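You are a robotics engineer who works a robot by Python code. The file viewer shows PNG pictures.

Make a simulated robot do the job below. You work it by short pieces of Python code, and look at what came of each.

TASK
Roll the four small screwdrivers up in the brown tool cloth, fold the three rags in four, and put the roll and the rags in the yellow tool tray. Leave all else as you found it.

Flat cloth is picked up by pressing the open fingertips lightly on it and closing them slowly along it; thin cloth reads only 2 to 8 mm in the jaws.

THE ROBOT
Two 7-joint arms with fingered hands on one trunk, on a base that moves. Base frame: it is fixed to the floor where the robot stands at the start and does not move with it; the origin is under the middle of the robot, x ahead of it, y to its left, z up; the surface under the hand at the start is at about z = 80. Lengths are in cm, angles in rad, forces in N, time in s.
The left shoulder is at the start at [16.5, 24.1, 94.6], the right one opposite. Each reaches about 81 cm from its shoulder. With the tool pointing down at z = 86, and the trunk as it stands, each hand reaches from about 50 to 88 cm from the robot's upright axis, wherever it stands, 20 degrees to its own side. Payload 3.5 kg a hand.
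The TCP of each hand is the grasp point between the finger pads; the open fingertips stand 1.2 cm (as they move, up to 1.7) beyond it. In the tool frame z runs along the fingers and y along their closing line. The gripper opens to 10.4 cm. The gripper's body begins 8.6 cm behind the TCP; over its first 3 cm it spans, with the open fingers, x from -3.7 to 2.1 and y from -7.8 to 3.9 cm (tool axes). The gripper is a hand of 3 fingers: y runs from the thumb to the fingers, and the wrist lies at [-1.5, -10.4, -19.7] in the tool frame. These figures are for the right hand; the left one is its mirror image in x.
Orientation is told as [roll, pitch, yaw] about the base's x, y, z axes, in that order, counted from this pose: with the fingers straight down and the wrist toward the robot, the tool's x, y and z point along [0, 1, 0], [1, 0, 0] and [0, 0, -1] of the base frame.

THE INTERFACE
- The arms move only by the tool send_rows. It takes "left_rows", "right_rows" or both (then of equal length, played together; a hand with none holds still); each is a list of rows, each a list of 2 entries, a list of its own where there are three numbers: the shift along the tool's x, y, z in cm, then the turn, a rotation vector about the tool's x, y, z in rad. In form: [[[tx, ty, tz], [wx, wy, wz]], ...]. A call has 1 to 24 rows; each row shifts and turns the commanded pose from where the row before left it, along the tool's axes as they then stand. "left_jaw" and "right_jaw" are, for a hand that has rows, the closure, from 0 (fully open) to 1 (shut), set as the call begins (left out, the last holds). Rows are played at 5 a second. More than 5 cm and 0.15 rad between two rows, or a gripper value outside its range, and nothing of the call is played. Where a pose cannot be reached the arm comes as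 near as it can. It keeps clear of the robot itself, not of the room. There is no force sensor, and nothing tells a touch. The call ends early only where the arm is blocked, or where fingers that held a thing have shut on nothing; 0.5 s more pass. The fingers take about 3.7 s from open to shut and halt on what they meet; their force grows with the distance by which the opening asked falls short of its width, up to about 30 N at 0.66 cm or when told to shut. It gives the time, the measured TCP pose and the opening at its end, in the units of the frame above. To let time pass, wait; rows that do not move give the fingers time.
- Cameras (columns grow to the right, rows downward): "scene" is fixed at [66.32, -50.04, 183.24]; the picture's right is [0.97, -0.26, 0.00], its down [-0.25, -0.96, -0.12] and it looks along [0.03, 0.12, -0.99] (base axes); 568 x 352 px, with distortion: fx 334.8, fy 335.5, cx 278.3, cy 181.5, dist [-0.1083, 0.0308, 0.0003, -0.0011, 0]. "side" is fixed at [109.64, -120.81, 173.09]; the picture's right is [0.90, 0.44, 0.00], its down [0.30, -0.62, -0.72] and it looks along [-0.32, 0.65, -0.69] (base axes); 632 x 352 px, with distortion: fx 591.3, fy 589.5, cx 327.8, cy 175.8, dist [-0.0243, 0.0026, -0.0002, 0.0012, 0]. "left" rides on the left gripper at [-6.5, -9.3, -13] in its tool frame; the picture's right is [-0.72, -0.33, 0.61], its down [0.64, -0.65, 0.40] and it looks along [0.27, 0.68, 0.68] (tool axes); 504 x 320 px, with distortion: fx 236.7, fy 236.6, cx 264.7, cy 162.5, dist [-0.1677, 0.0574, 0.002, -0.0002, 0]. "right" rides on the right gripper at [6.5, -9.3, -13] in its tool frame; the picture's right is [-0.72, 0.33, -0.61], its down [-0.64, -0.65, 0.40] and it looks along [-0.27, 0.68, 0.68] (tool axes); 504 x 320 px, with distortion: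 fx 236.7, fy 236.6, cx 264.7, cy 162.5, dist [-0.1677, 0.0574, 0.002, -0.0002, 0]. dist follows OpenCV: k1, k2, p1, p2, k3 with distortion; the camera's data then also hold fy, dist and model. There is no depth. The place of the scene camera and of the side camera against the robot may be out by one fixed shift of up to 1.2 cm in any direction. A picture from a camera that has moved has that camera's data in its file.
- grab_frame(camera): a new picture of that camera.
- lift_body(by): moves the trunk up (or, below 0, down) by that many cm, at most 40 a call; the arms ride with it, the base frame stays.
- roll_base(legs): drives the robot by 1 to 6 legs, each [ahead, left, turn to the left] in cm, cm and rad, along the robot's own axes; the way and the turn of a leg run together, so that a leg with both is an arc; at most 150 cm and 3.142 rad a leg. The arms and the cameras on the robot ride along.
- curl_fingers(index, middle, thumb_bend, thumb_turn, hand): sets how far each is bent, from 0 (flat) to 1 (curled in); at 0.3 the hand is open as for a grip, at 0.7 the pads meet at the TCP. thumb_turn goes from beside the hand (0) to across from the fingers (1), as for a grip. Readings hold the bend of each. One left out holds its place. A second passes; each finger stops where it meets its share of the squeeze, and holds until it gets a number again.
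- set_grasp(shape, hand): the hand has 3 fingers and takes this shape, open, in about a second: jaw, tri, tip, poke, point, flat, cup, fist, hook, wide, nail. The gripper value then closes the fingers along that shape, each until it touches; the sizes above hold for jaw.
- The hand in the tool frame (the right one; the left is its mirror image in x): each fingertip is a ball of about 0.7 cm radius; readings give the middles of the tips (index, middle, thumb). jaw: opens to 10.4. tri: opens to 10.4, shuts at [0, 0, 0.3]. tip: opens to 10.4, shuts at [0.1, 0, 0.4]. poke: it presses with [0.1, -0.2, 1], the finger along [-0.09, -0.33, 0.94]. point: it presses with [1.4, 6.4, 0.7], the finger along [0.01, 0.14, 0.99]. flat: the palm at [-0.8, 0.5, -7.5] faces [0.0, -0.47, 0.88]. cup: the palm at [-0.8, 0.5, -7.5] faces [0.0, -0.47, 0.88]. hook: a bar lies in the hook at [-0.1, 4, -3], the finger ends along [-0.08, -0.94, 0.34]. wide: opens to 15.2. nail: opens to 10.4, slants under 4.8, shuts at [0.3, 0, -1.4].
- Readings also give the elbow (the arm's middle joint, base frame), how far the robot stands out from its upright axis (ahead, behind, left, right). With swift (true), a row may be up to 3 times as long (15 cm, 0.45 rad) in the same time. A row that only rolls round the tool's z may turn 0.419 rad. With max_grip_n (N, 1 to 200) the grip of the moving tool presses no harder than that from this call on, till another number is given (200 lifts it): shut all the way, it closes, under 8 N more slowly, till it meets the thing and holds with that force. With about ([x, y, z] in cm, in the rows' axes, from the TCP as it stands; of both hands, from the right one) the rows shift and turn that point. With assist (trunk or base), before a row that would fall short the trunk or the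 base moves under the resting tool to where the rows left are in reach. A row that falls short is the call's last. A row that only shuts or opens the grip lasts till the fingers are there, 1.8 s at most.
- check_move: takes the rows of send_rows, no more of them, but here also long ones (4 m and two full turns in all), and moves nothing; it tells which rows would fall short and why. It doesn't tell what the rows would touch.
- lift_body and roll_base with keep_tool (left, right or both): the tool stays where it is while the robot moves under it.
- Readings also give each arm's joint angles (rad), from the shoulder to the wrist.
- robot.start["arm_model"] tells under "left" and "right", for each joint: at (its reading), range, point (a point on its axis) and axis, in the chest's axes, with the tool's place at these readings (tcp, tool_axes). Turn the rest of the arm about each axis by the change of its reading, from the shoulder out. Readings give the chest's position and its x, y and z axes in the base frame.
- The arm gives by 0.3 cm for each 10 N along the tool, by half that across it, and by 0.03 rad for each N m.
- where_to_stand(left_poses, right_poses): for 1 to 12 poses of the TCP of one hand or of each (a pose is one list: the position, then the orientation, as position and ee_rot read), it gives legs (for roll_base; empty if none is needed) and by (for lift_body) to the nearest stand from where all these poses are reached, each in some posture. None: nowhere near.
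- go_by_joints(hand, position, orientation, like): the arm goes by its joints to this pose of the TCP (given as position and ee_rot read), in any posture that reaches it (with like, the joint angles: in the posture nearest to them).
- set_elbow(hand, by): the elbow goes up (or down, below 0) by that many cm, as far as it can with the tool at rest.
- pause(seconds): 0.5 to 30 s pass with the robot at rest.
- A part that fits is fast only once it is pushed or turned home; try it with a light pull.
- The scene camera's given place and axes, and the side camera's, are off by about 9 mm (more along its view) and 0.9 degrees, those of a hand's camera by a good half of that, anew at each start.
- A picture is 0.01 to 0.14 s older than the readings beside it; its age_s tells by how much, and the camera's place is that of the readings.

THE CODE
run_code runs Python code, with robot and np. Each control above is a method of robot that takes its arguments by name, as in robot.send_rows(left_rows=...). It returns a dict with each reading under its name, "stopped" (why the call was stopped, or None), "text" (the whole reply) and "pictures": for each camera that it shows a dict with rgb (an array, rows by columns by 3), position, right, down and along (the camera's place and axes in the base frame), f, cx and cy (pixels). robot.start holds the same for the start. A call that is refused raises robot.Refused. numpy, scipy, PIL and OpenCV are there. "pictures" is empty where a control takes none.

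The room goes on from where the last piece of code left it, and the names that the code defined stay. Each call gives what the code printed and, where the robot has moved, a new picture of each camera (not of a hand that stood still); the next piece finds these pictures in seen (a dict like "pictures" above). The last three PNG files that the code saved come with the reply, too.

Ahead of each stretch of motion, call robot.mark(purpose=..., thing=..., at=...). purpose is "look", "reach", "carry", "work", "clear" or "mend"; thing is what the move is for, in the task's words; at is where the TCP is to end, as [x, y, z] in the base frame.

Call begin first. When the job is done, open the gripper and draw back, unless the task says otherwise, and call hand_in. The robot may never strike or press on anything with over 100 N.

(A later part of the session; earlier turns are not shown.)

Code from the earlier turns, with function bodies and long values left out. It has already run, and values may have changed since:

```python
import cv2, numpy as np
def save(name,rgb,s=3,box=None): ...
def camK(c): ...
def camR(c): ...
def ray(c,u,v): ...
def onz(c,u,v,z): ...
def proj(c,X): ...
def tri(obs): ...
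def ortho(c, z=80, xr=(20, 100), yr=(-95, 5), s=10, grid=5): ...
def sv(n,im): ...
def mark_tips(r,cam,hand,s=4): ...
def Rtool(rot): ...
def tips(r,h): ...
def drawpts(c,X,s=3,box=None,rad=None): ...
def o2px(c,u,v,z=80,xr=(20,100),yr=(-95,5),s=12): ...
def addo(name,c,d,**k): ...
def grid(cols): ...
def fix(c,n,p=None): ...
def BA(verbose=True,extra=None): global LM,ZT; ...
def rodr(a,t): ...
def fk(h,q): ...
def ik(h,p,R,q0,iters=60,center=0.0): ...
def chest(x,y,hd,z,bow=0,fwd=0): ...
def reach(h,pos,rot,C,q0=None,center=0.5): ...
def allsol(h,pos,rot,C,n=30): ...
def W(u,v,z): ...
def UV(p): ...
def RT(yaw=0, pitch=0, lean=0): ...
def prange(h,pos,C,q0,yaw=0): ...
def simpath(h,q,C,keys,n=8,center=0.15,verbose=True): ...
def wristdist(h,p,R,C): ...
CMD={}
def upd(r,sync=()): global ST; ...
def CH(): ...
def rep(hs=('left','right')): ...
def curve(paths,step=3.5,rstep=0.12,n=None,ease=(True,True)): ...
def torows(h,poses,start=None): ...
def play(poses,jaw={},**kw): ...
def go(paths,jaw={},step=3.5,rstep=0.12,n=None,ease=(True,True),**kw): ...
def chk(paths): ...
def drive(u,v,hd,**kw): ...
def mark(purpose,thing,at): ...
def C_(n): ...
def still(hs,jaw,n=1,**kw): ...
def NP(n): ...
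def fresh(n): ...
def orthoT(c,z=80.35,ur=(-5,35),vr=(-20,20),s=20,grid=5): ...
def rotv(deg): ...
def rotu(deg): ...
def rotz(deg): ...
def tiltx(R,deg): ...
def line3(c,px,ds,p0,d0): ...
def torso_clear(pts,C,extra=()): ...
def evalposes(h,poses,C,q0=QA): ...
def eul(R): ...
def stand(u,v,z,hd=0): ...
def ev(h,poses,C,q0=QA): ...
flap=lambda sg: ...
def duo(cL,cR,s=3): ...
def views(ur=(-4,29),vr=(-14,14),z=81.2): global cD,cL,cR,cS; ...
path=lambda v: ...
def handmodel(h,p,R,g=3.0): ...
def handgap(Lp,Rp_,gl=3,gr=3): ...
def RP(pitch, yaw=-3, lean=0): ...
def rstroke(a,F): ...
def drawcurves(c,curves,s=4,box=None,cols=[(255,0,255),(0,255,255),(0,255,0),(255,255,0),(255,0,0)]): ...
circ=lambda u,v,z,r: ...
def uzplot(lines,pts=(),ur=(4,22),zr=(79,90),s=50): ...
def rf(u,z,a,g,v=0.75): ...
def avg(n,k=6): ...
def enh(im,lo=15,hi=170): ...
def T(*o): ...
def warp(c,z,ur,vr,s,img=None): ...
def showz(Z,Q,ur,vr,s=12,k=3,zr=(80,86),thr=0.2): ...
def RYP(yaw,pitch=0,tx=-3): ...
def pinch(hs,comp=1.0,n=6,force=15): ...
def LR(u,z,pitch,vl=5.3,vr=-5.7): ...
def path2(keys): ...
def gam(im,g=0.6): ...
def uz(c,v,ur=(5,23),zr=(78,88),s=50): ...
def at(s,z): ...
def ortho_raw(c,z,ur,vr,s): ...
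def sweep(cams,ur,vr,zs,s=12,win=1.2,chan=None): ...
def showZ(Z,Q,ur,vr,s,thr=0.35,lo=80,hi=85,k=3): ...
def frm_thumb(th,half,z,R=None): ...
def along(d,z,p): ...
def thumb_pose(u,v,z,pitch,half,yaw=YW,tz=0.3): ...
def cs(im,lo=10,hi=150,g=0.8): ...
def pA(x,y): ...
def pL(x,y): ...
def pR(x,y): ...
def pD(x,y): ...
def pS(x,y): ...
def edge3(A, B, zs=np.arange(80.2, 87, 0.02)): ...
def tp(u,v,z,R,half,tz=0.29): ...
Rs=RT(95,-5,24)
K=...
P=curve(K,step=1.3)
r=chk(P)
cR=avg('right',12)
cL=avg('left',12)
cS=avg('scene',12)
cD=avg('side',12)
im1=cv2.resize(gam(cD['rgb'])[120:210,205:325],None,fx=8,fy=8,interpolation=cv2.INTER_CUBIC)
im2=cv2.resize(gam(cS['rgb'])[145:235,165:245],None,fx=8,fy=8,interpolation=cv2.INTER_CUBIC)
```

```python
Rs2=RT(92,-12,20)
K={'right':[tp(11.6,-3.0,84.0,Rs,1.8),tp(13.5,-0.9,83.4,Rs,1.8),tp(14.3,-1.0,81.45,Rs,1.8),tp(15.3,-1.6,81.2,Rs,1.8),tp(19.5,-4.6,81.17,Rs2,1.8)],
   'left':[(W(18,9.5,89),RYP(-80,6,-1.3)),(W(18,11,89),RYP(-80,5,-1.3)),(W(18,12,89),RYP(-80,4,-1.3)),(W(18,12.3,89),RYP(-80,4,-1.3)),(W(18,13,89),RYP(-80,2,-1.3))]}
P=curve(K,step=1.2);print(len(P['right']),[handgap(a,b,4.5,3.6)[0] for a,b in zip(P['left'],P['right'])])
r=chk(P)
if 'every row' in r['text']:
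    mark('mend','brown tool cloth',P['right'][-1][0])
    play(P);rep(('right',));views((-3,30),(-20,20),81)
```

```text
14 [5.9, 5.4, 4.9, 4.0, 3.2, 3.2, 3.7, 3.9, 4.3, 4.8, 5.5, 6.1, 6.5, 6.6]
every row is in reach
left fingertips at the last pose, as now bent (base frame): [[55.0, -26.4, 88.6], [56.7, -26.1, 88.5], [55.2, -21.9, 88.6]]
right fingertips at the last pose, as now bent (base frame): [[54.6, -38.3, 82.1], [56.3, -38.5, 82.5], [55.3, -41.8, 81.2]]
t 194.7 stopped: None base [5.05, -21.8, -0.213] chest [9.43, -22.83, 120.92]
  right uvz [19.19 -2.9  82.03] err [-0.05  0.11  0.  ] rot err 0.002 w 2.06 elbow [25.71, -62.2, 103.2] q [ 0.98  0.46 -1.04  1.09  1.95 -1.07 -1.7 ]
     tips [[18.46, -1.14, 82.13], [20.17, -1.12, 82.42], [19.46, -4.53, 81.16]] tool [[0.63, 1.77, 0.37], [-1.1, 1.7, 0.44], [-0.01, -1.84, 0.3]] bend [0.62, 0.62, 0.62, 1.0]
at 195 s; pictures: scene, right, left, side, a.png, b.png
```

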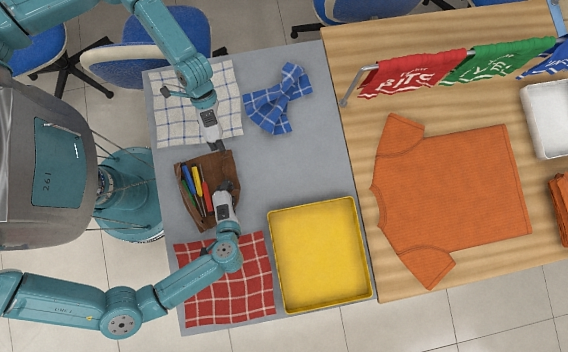

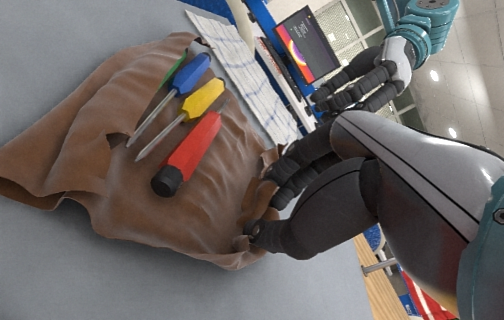

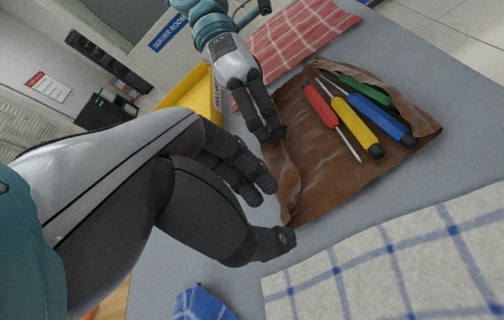

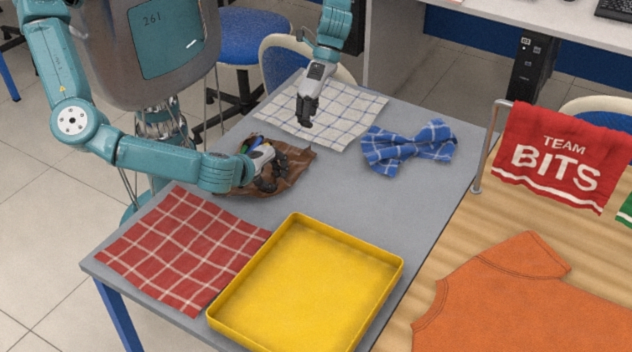

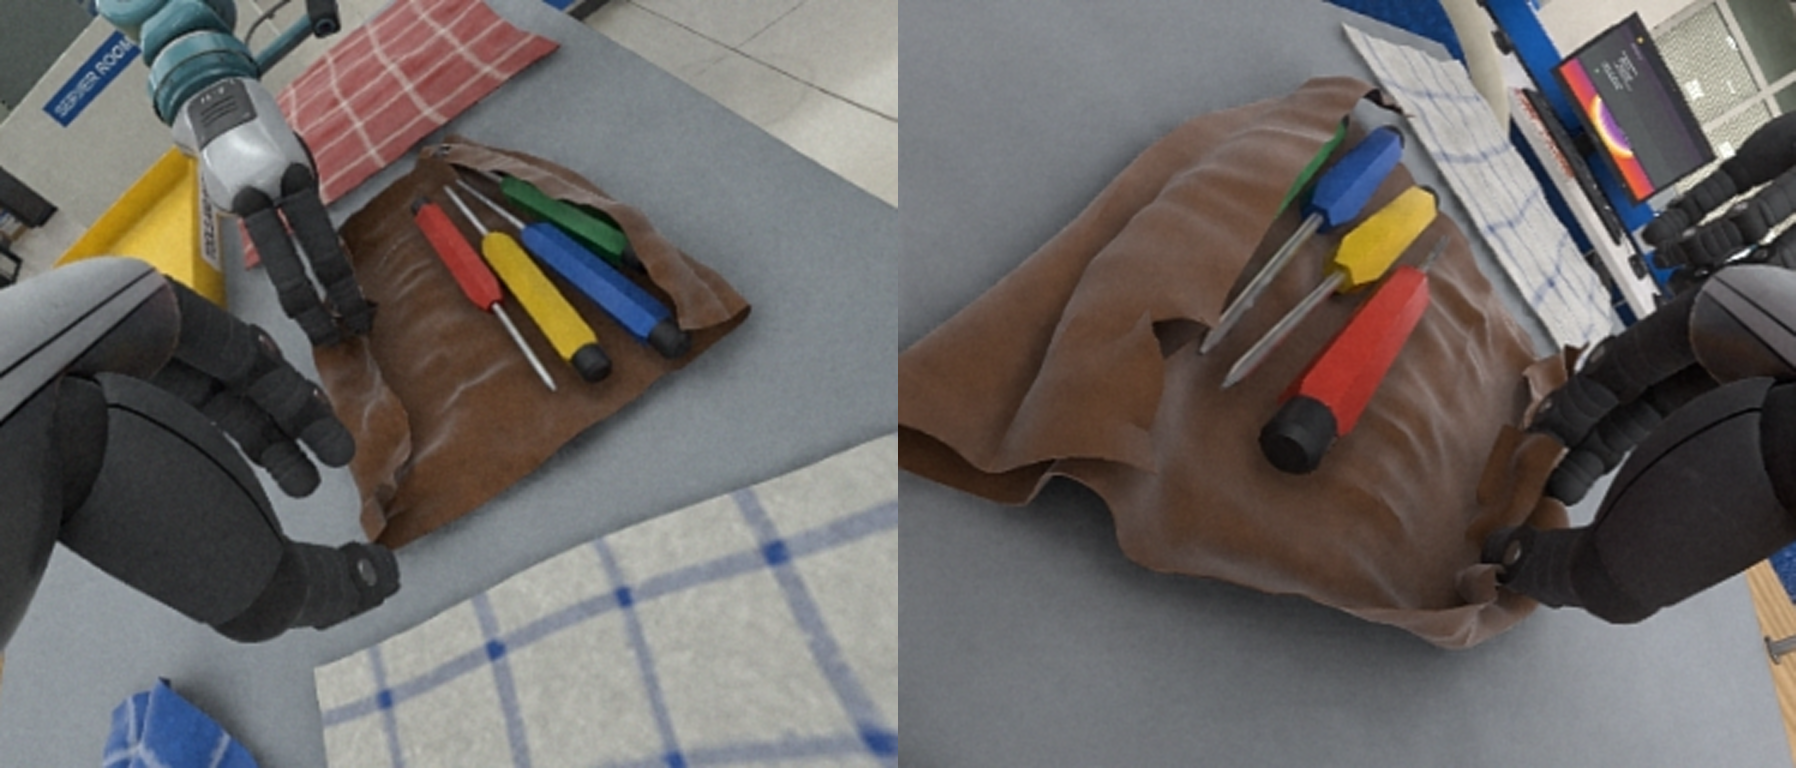

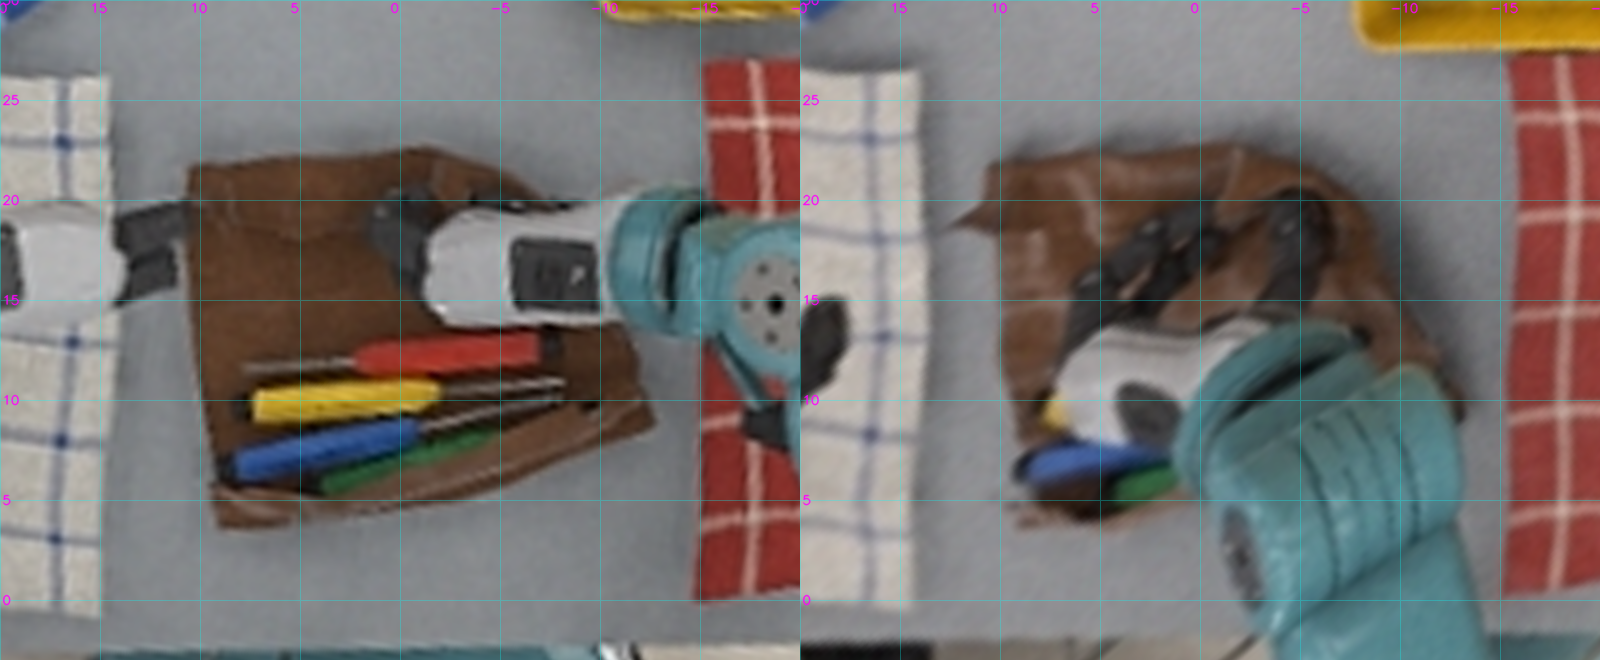

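```python
Rs3=RT(90,-18,18)
K={'right':[tp(22.5,-6.3,81.1,Rs2,1.8),tp(25.8,-7.6,81.05,Rs3,1.8),tp(26.2,-7.7,82.6,Rs3,1.8),tp(24.5,-7.5,86,RT(86,-15,10),1.8)]}
P=curve(K,step=1.3);r=chk(P)
if 'every row' in r['text']:
    mark('mend','brown tool cloth',P['right'][-1][0])
    play(P);rep(('right',));views((-3,32),(-20,20),81)
```

```text
every row is in reach
right fingertips at the last pose, as now bent (base frame): [[59.8, -41.5, 86.4], [61.5, -41.8, 86.8], [60.0, -45.1, 86.0]]
t 197.6 stopped: None base [5.05, -21.8, -0.213] chest [9.44, -22.83, 120.96]
  right uvz [24.42 -5.68 86.67] err [-0.04  0.11  0.06] rot err 0.005 w 2.06 elbow [28.0, -63.3, 107.4] q [ 1.16  0.48 -1.14  1.1   1.84 -0.99 -1.46]
     tips [[23.95, -3.83, 86.49], [25.63, -4.01, 86.84], [24.4, -7.53, 86.05]] tool [[0.63, 1.77, 0.37], [-1.1, 1.7, 0.44], [0.03, -1.93, 0.26]] bend [0.62, 0.62, 0.62, 1.0]
at 198 s; pictures: scene, right, side, a.png, b.png
```

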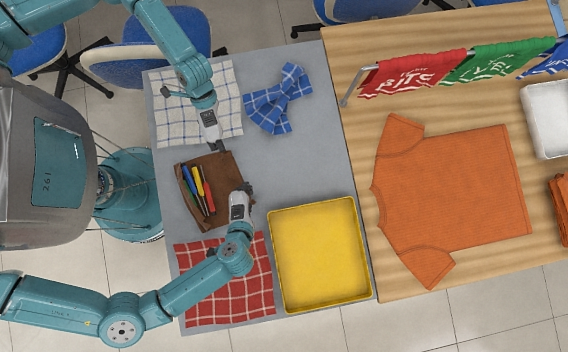

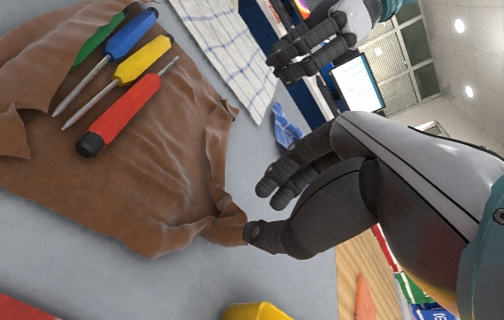

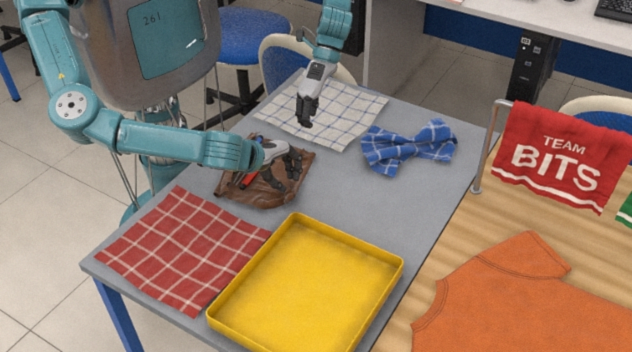

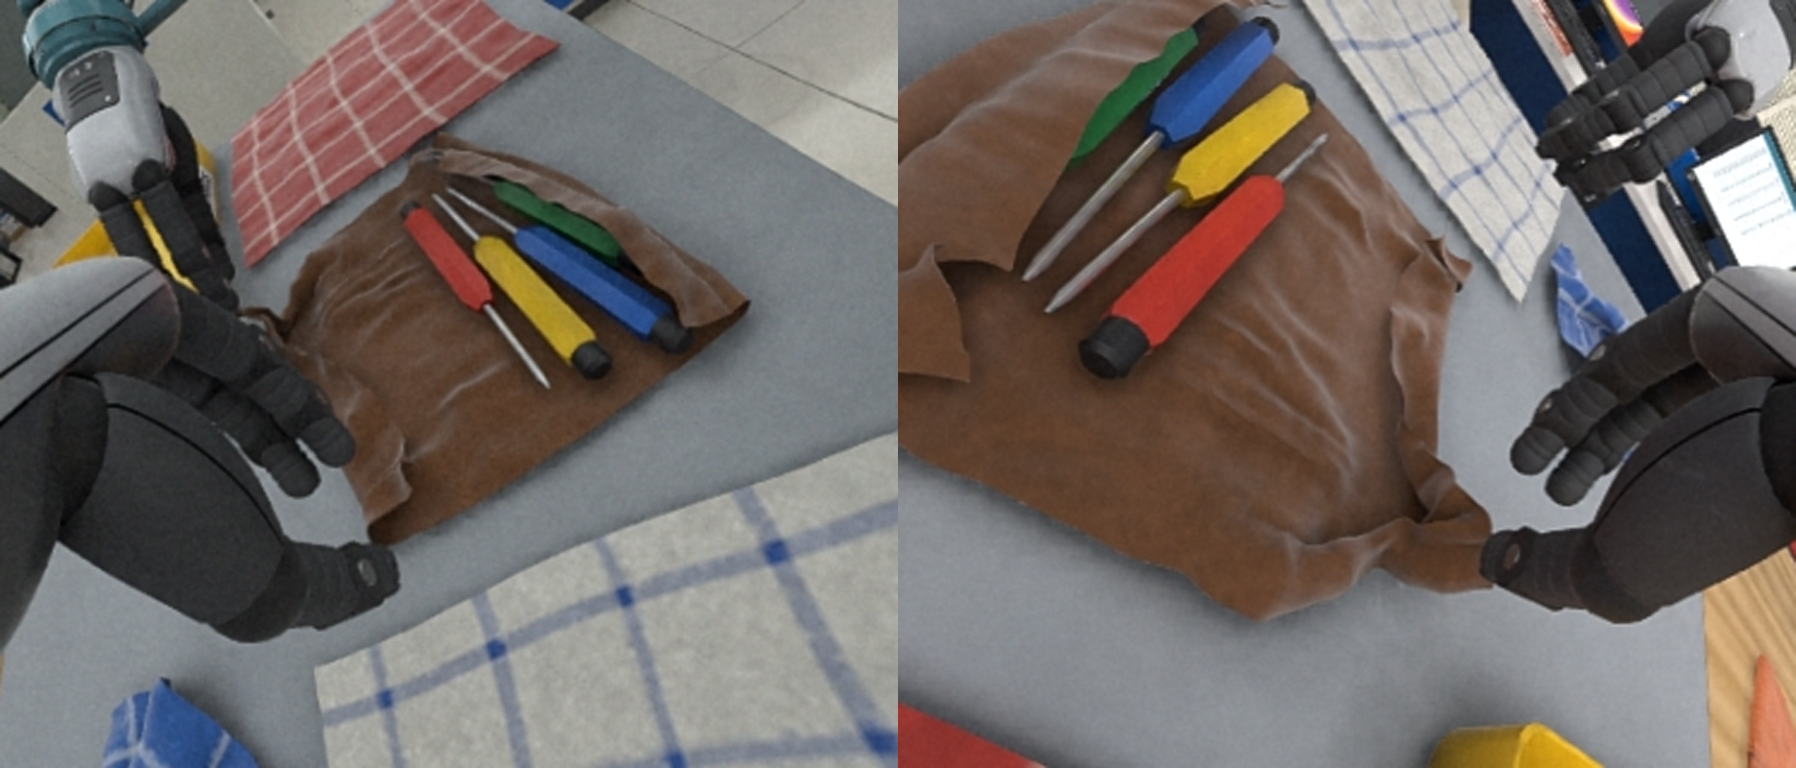

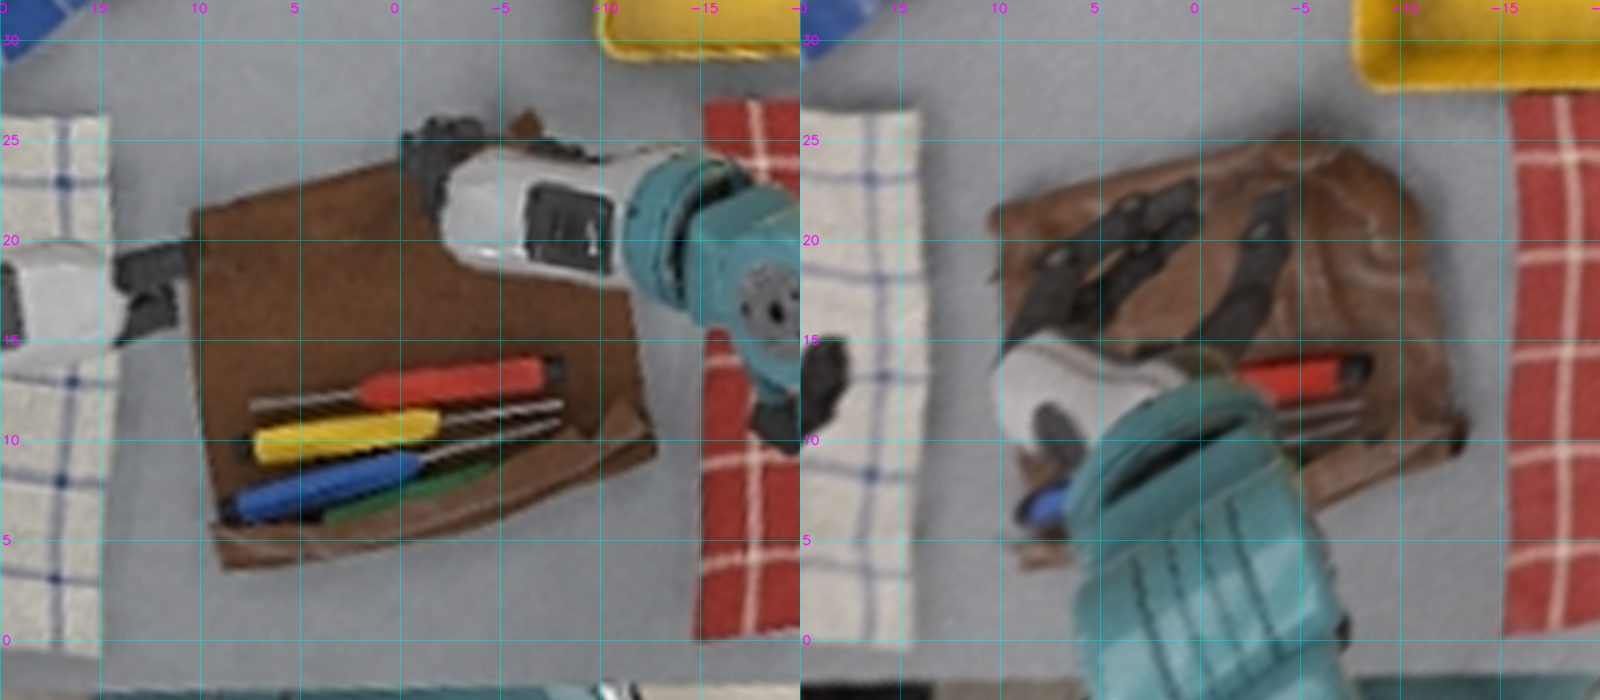

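```python
cR=avg('right',12);cL=avg('left',12);cS=avg('scene',12);cD=avg('side',12)
save('a.png',cs(cR['rgb'],5,140,0.7),5,(0,0,290,280))
sv('b.png',np.hstack([cs(orthoT(cR,80.6,(2,30),(-14,13),30),10,140),cs(orthoT(cL,80.6,(2,30),(-14,13),30),10,120)]))
save('c.png',cs(cL['rgb'],5,130,0.7),6,(220,45,450,240))
```

```text
at 198 s; pictures: a.png, b.png, c.png
```

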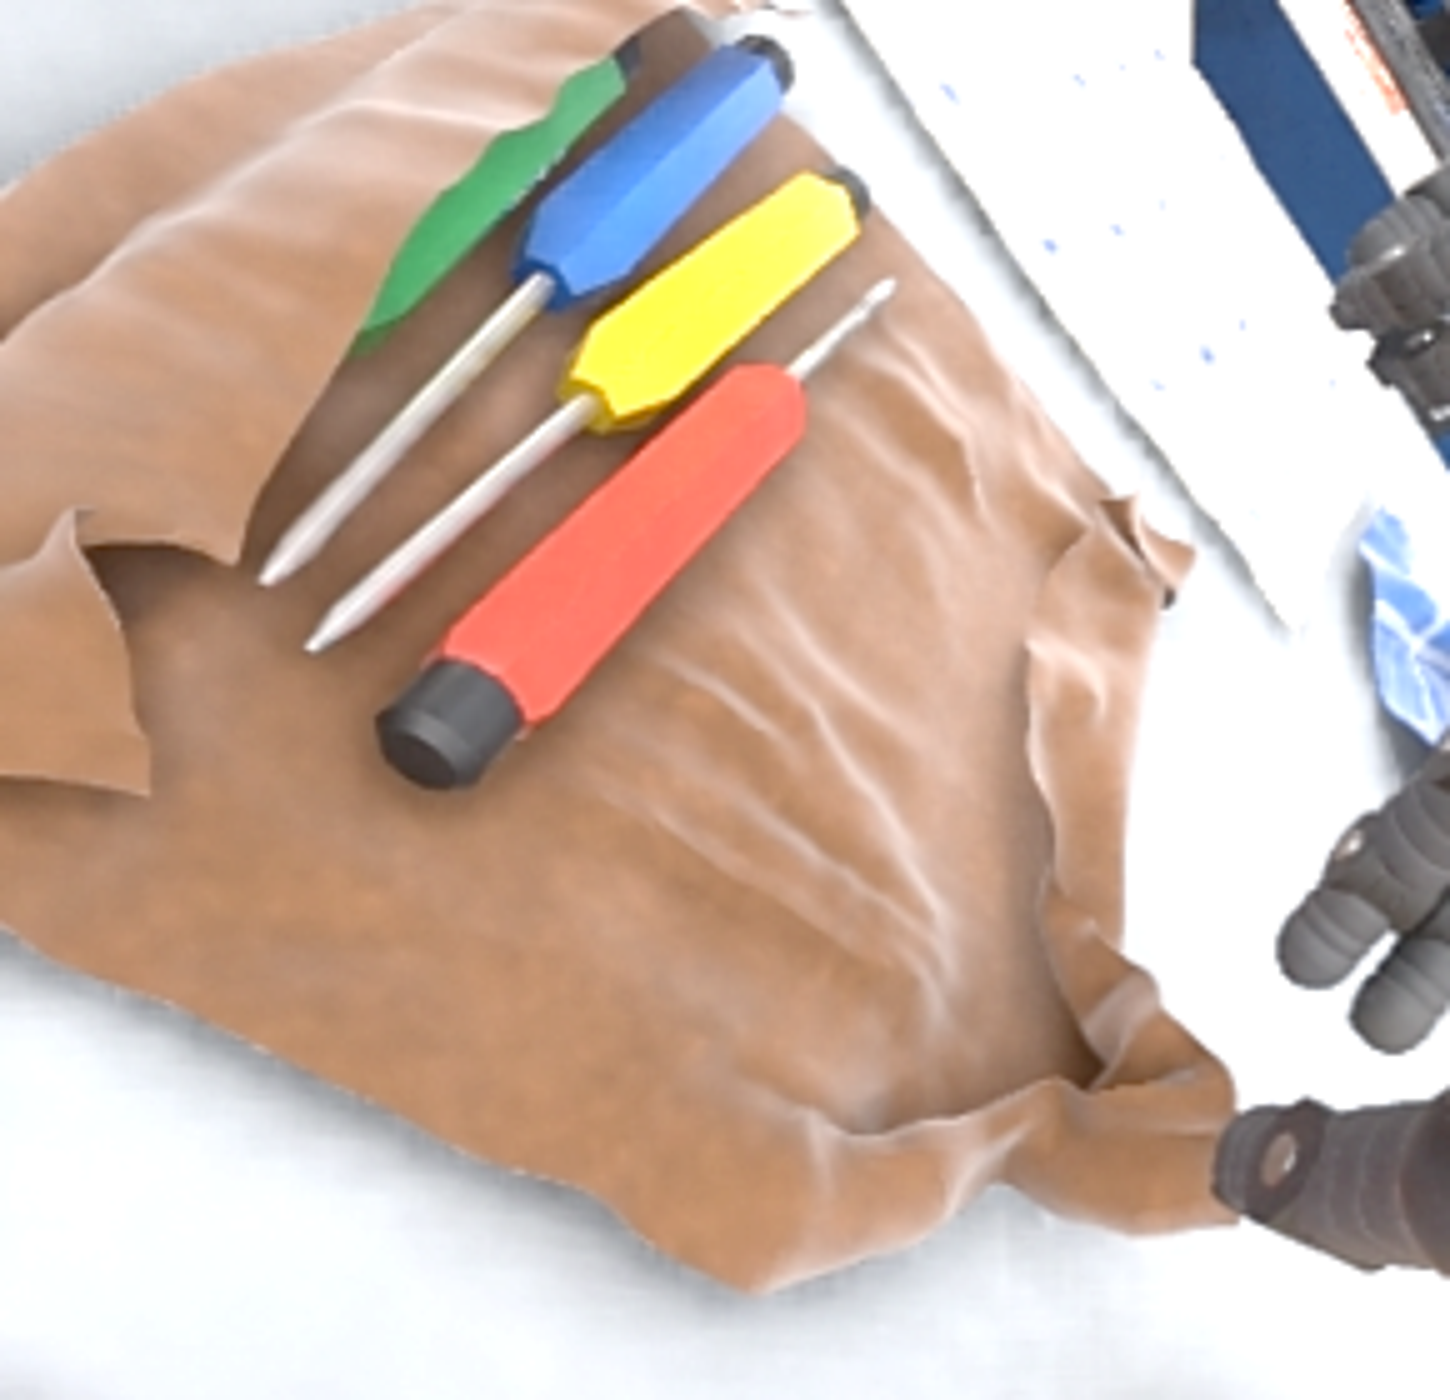

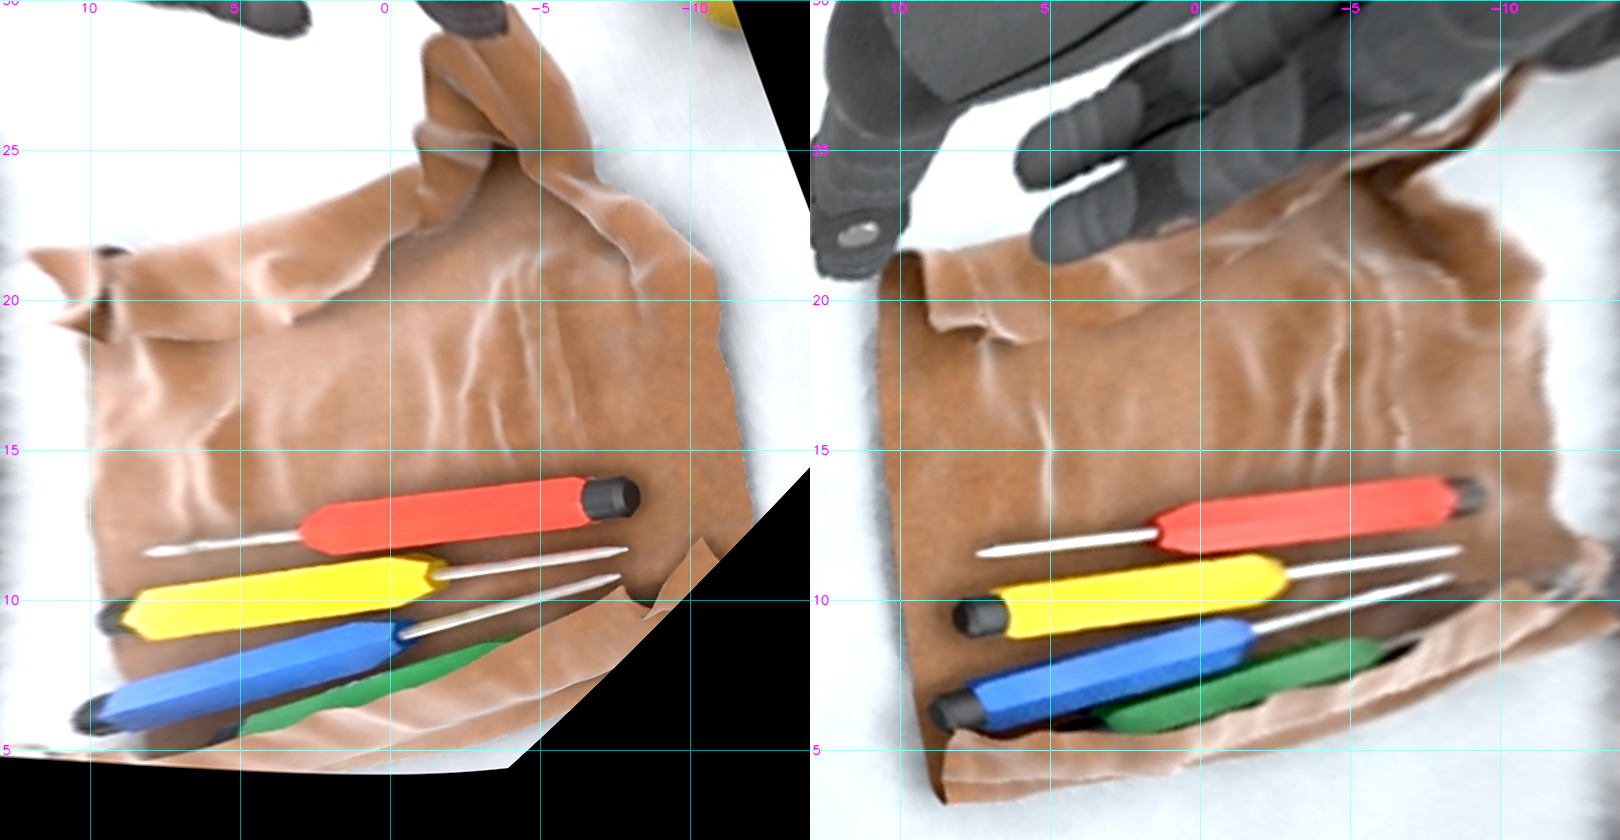

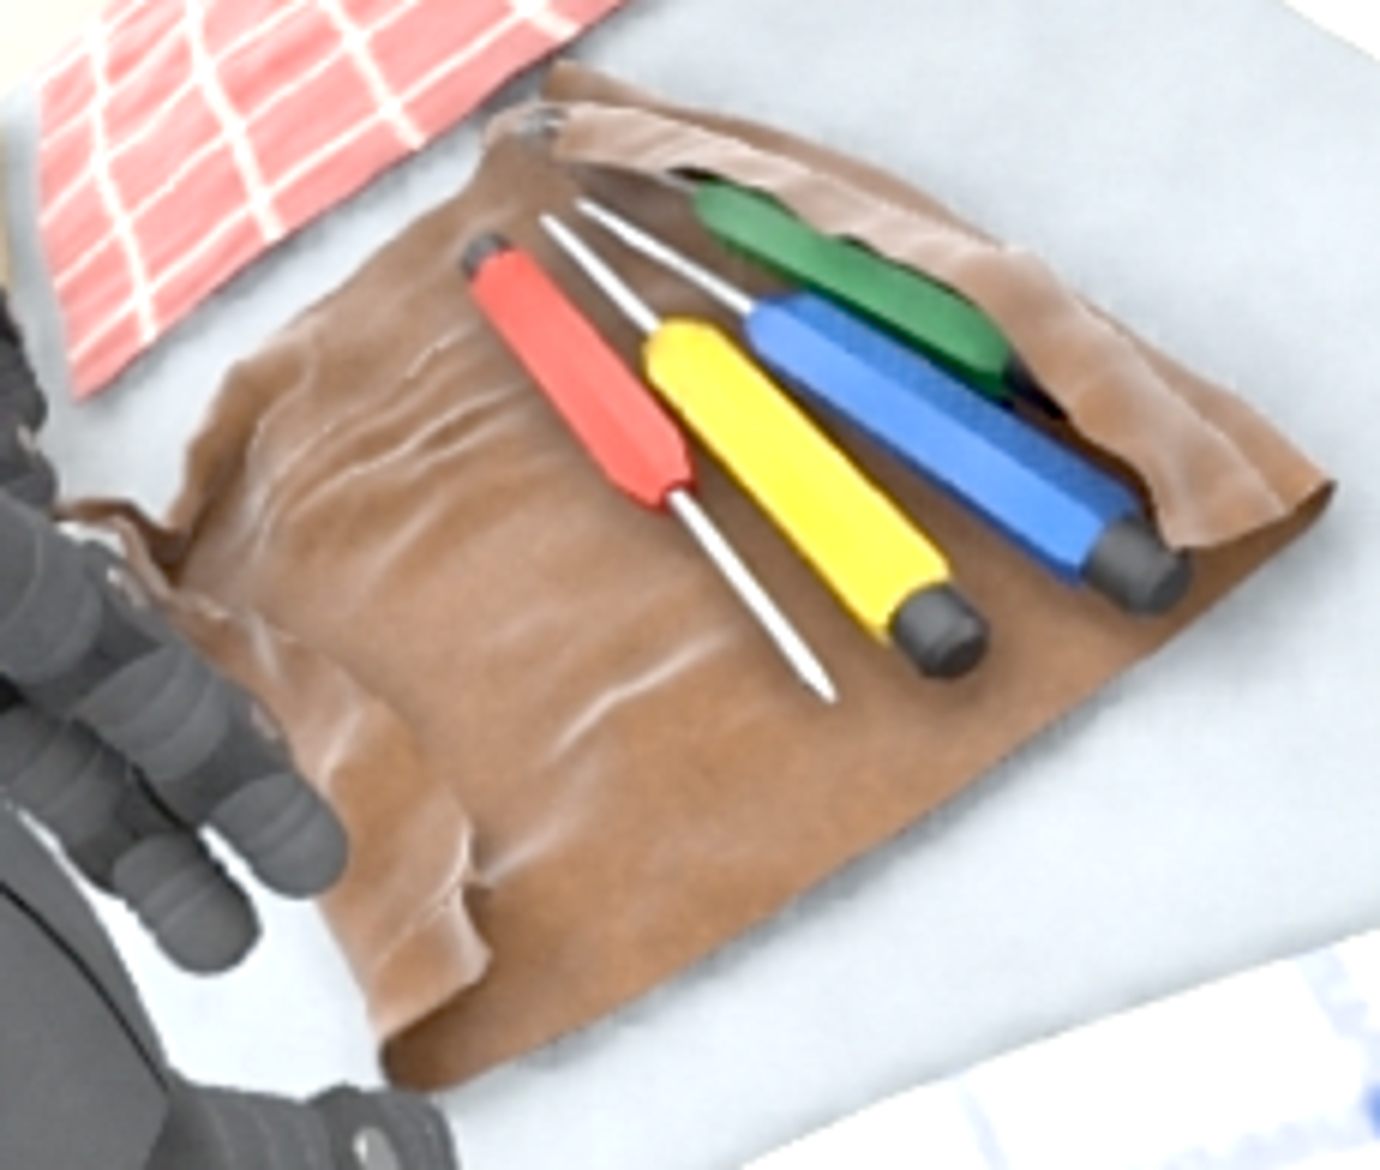

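```python
Rs4=RT(88,-15,18)
K={'right':[tp(21.2,-5.3,83.4,Rs4,1.85),tp(20.9,-5.2,81.25,Rs4,1.85),tp(23,-7.3,81.17,Rs4,1.85),tp(26.1,-10.3,81.12,Rs4,1.85),tp(26.2,-10.9,83,Rs4,1.85),tp(23,-13,87.5,RT(70,-12,10),1.85)]}
P=curve(K,step=1.4);r=chk(P)
# left: thumb and index at one height
RLs=RYP(-85,-15,1.0)
tl=np.array([[-0.63,3.75,0.39],[1.1,3.75,0.38],[0.02,-3.75,0.3]]);print((tl@RLs.T)[:,2])
if 'every row' in r['text']:
    mark('mend','brown tool cloth',P['right'][-1][0])
    play(P);rep(('right',));views((-3,32),(-20,20),81)
```

```text
every row is in reach
right fingertips at the last pose, as now bent (base frame): [[58.9, -46.9, 88.1], [60.4, -47.7, 88.4], [58.0, -50.5, 87.5]]
[-0.52 -0.06 -0.31]
t 201.6 stopped: None base [5.05, -21.8, -0.213] chest [9.45, -22.84, 120.89]
  right uvz [ 23.46 -11.19  88.16] err [-0.02  0.15 -0.05] rot err 0.002 w 2.06 elbow [24.4, -67.6, 108.0] q [ 1.13  0.66 -1.12  1.26  1.84 -0.89 -1.17]
     tips [[23.49, -9.28, 88.12], [25.09, -9.91, 88.28], [22.9, -12.92, 87.46]] tool [[0.63, 1.77, 0.37], [-1.1, 1.7, 0.44], [0.03, -1.93, 0.26]] bend [0.62, 0.62, 0.62, 1.0]
at 202 s; pictures: scene, right, side, a.png, b.png
```

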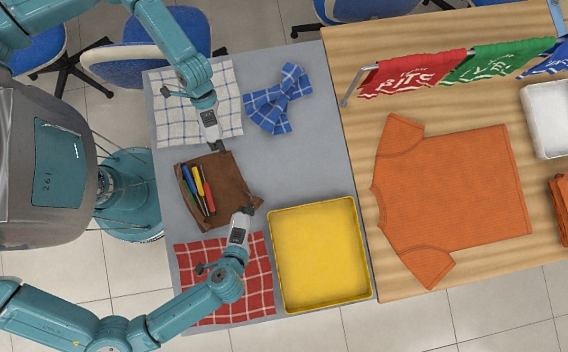

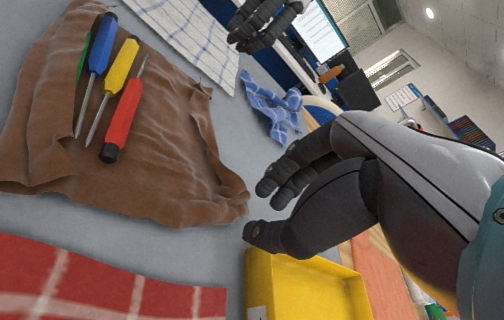

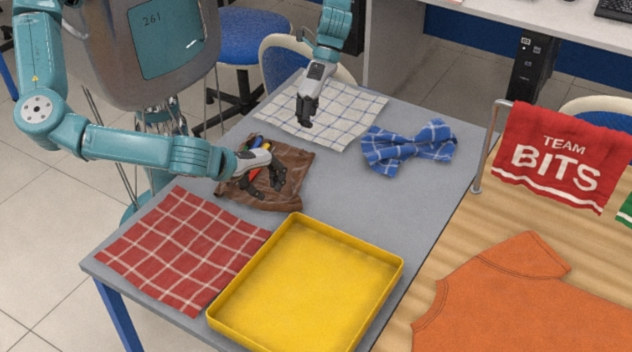

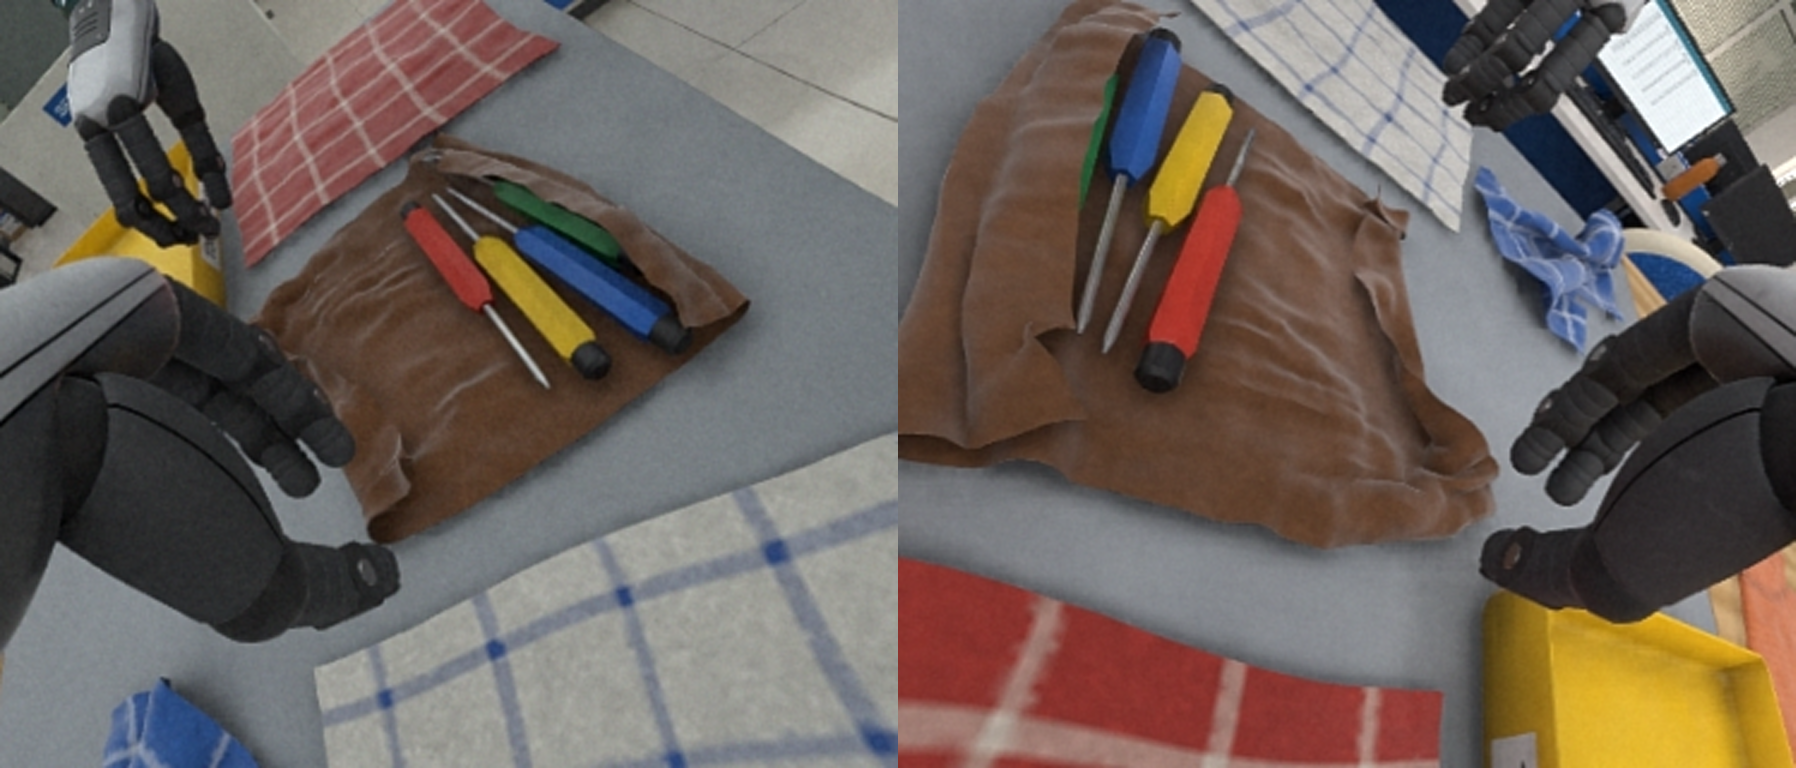

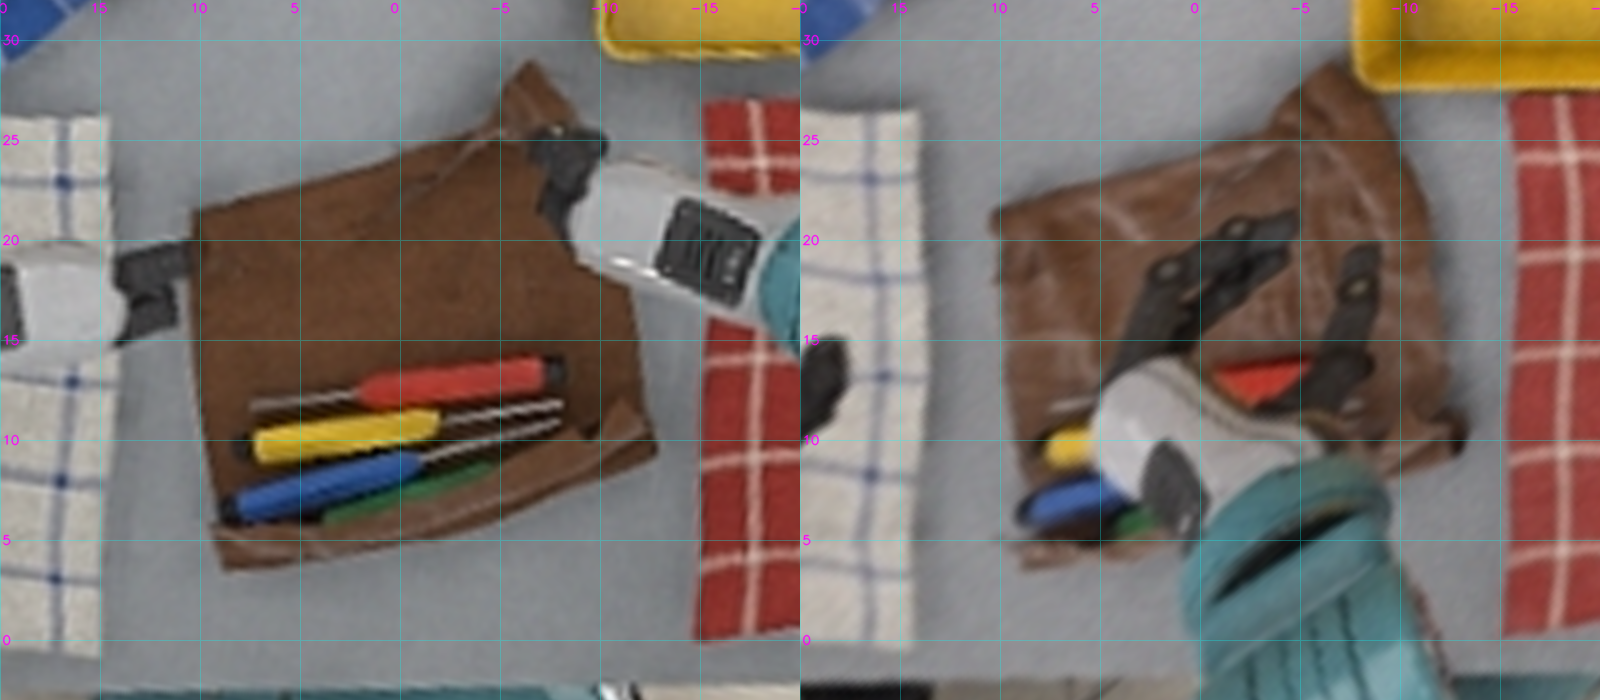

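```python
best=min(np.arange(-6,6,0.1),key=lambda t:abs(np.diff((tl@RYP(-80,-15,t).T)[[0,2],2])[0]));RLs=RYP(-80,-15,best);off=(tl@RLs.T)[0,2];print(best,off)
def ls(u,v,z): return (W(u,v,z-off),RLs)
K={'left':[(W(17,8,86),RYP(-80,-10,0)),ls(16.6,4.3,83.0),ls(16.6,4.3,81.25),ls(20,5.0,81.17),ls(26.8,6.5,81.12),ls(27.5,6.8,83.3),(W(25,13,88),RYP(-75,-8,-1.3))],
   'right':[(W(21.5,-13,88.5),RT(60,-10,8)),(W(20.5,-14,88.5),RT(52,-8,6)),(W(20,-14.5,88.5),RT(47,-7,5)),(W(19,-14.5,88.5),RT(38,-5,4)),(W(16,-12.5,88.3),RT(22,-2,2)),(W(15.3,-11,88),RT(17,-1,1)),(W(13.9,-5,86.5),RT(9,0,0))]}
P=curve(K,step=1.9,rstep=0.135);print(len(P['left']),[handgap(a,b,7.5,4.6)[0] for a,b in zip(P['left'],P['right'])])
r=chk(P)
if 'every row' in r['text']:
    mark('mend','brown tool cloth',P['left'][-1][0])
    play(P,{'left':0.41,'right':0.69});rep();views((-3,32),(-20,20),81)
```

```text
0.6999999999999762 -0.4132032157088308
20 [9.6, 8.9, 8.2, 7.6, 6.8, 6.2, 7.2, 7.5, 7.5, 7.9, 8.3, 9.0, 9.5, 9.0, 8.4, 8.4, 8.4, 8.6, 8.7, 8.7]
every row is in reach
left fingertips at the last pose, as now bent (base frame): [[62.2, -27.0, 87.6], [63.9, -26.6, 87.8], [62.1, -22.6, 87.6]]
right fingertips at the last pose, as now bent (base frame): [[51.4, -40.9, 86.1], [51.4, -42.6, 86.1], [47.8, -41.7, 86.2]]
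t 206.1 stopped: None base [5.05, -21.8, -0.213] chest [9.45, -22.83, 120.86]
  left uvz [25.02 13.11 88.03] err [0.03 0.11 0.03] rot err 0.004 w 6.0 elbow [45.2, 8.8, 116.6] q [ 1.57  0.59 -1.83  1.46  1.66 -0.52 -0.44]
     tips [[25.51, 9.22, 87.78], [27.05, 9.69, 87.99], [24.1, 16.79, 87.48]] tool [[-0.59, 3.86, 0.41], [1.04, 3.82, 0.42], [0.0, -3.82, 0.32]] bend [0.46, 0.46, 0.47, 1.0]
  right uvz [13.88 -4.88 86.46] err [-0.01  0.12 -0.04] rot err 0.005 w 3.04 elbow [23.4, -66.8, 105.6] q [ 1.04  0.65 -1.3   2.    0.5  -1.29  1.04]
     tips [[16.07, -3.91, 86.14], [16.28, -5.66, 86.09], [11.63, -5.21, 86.22]] tool [[0.61, 2.32, 0.32], [-1.15, 2.25, 0.36], [0.04, -2.27, 0.24]] bend [0.58, 0.58, 0.59, 1.0]
at 206 s; pictures: scene, right, left, side, a.png, b.png
```

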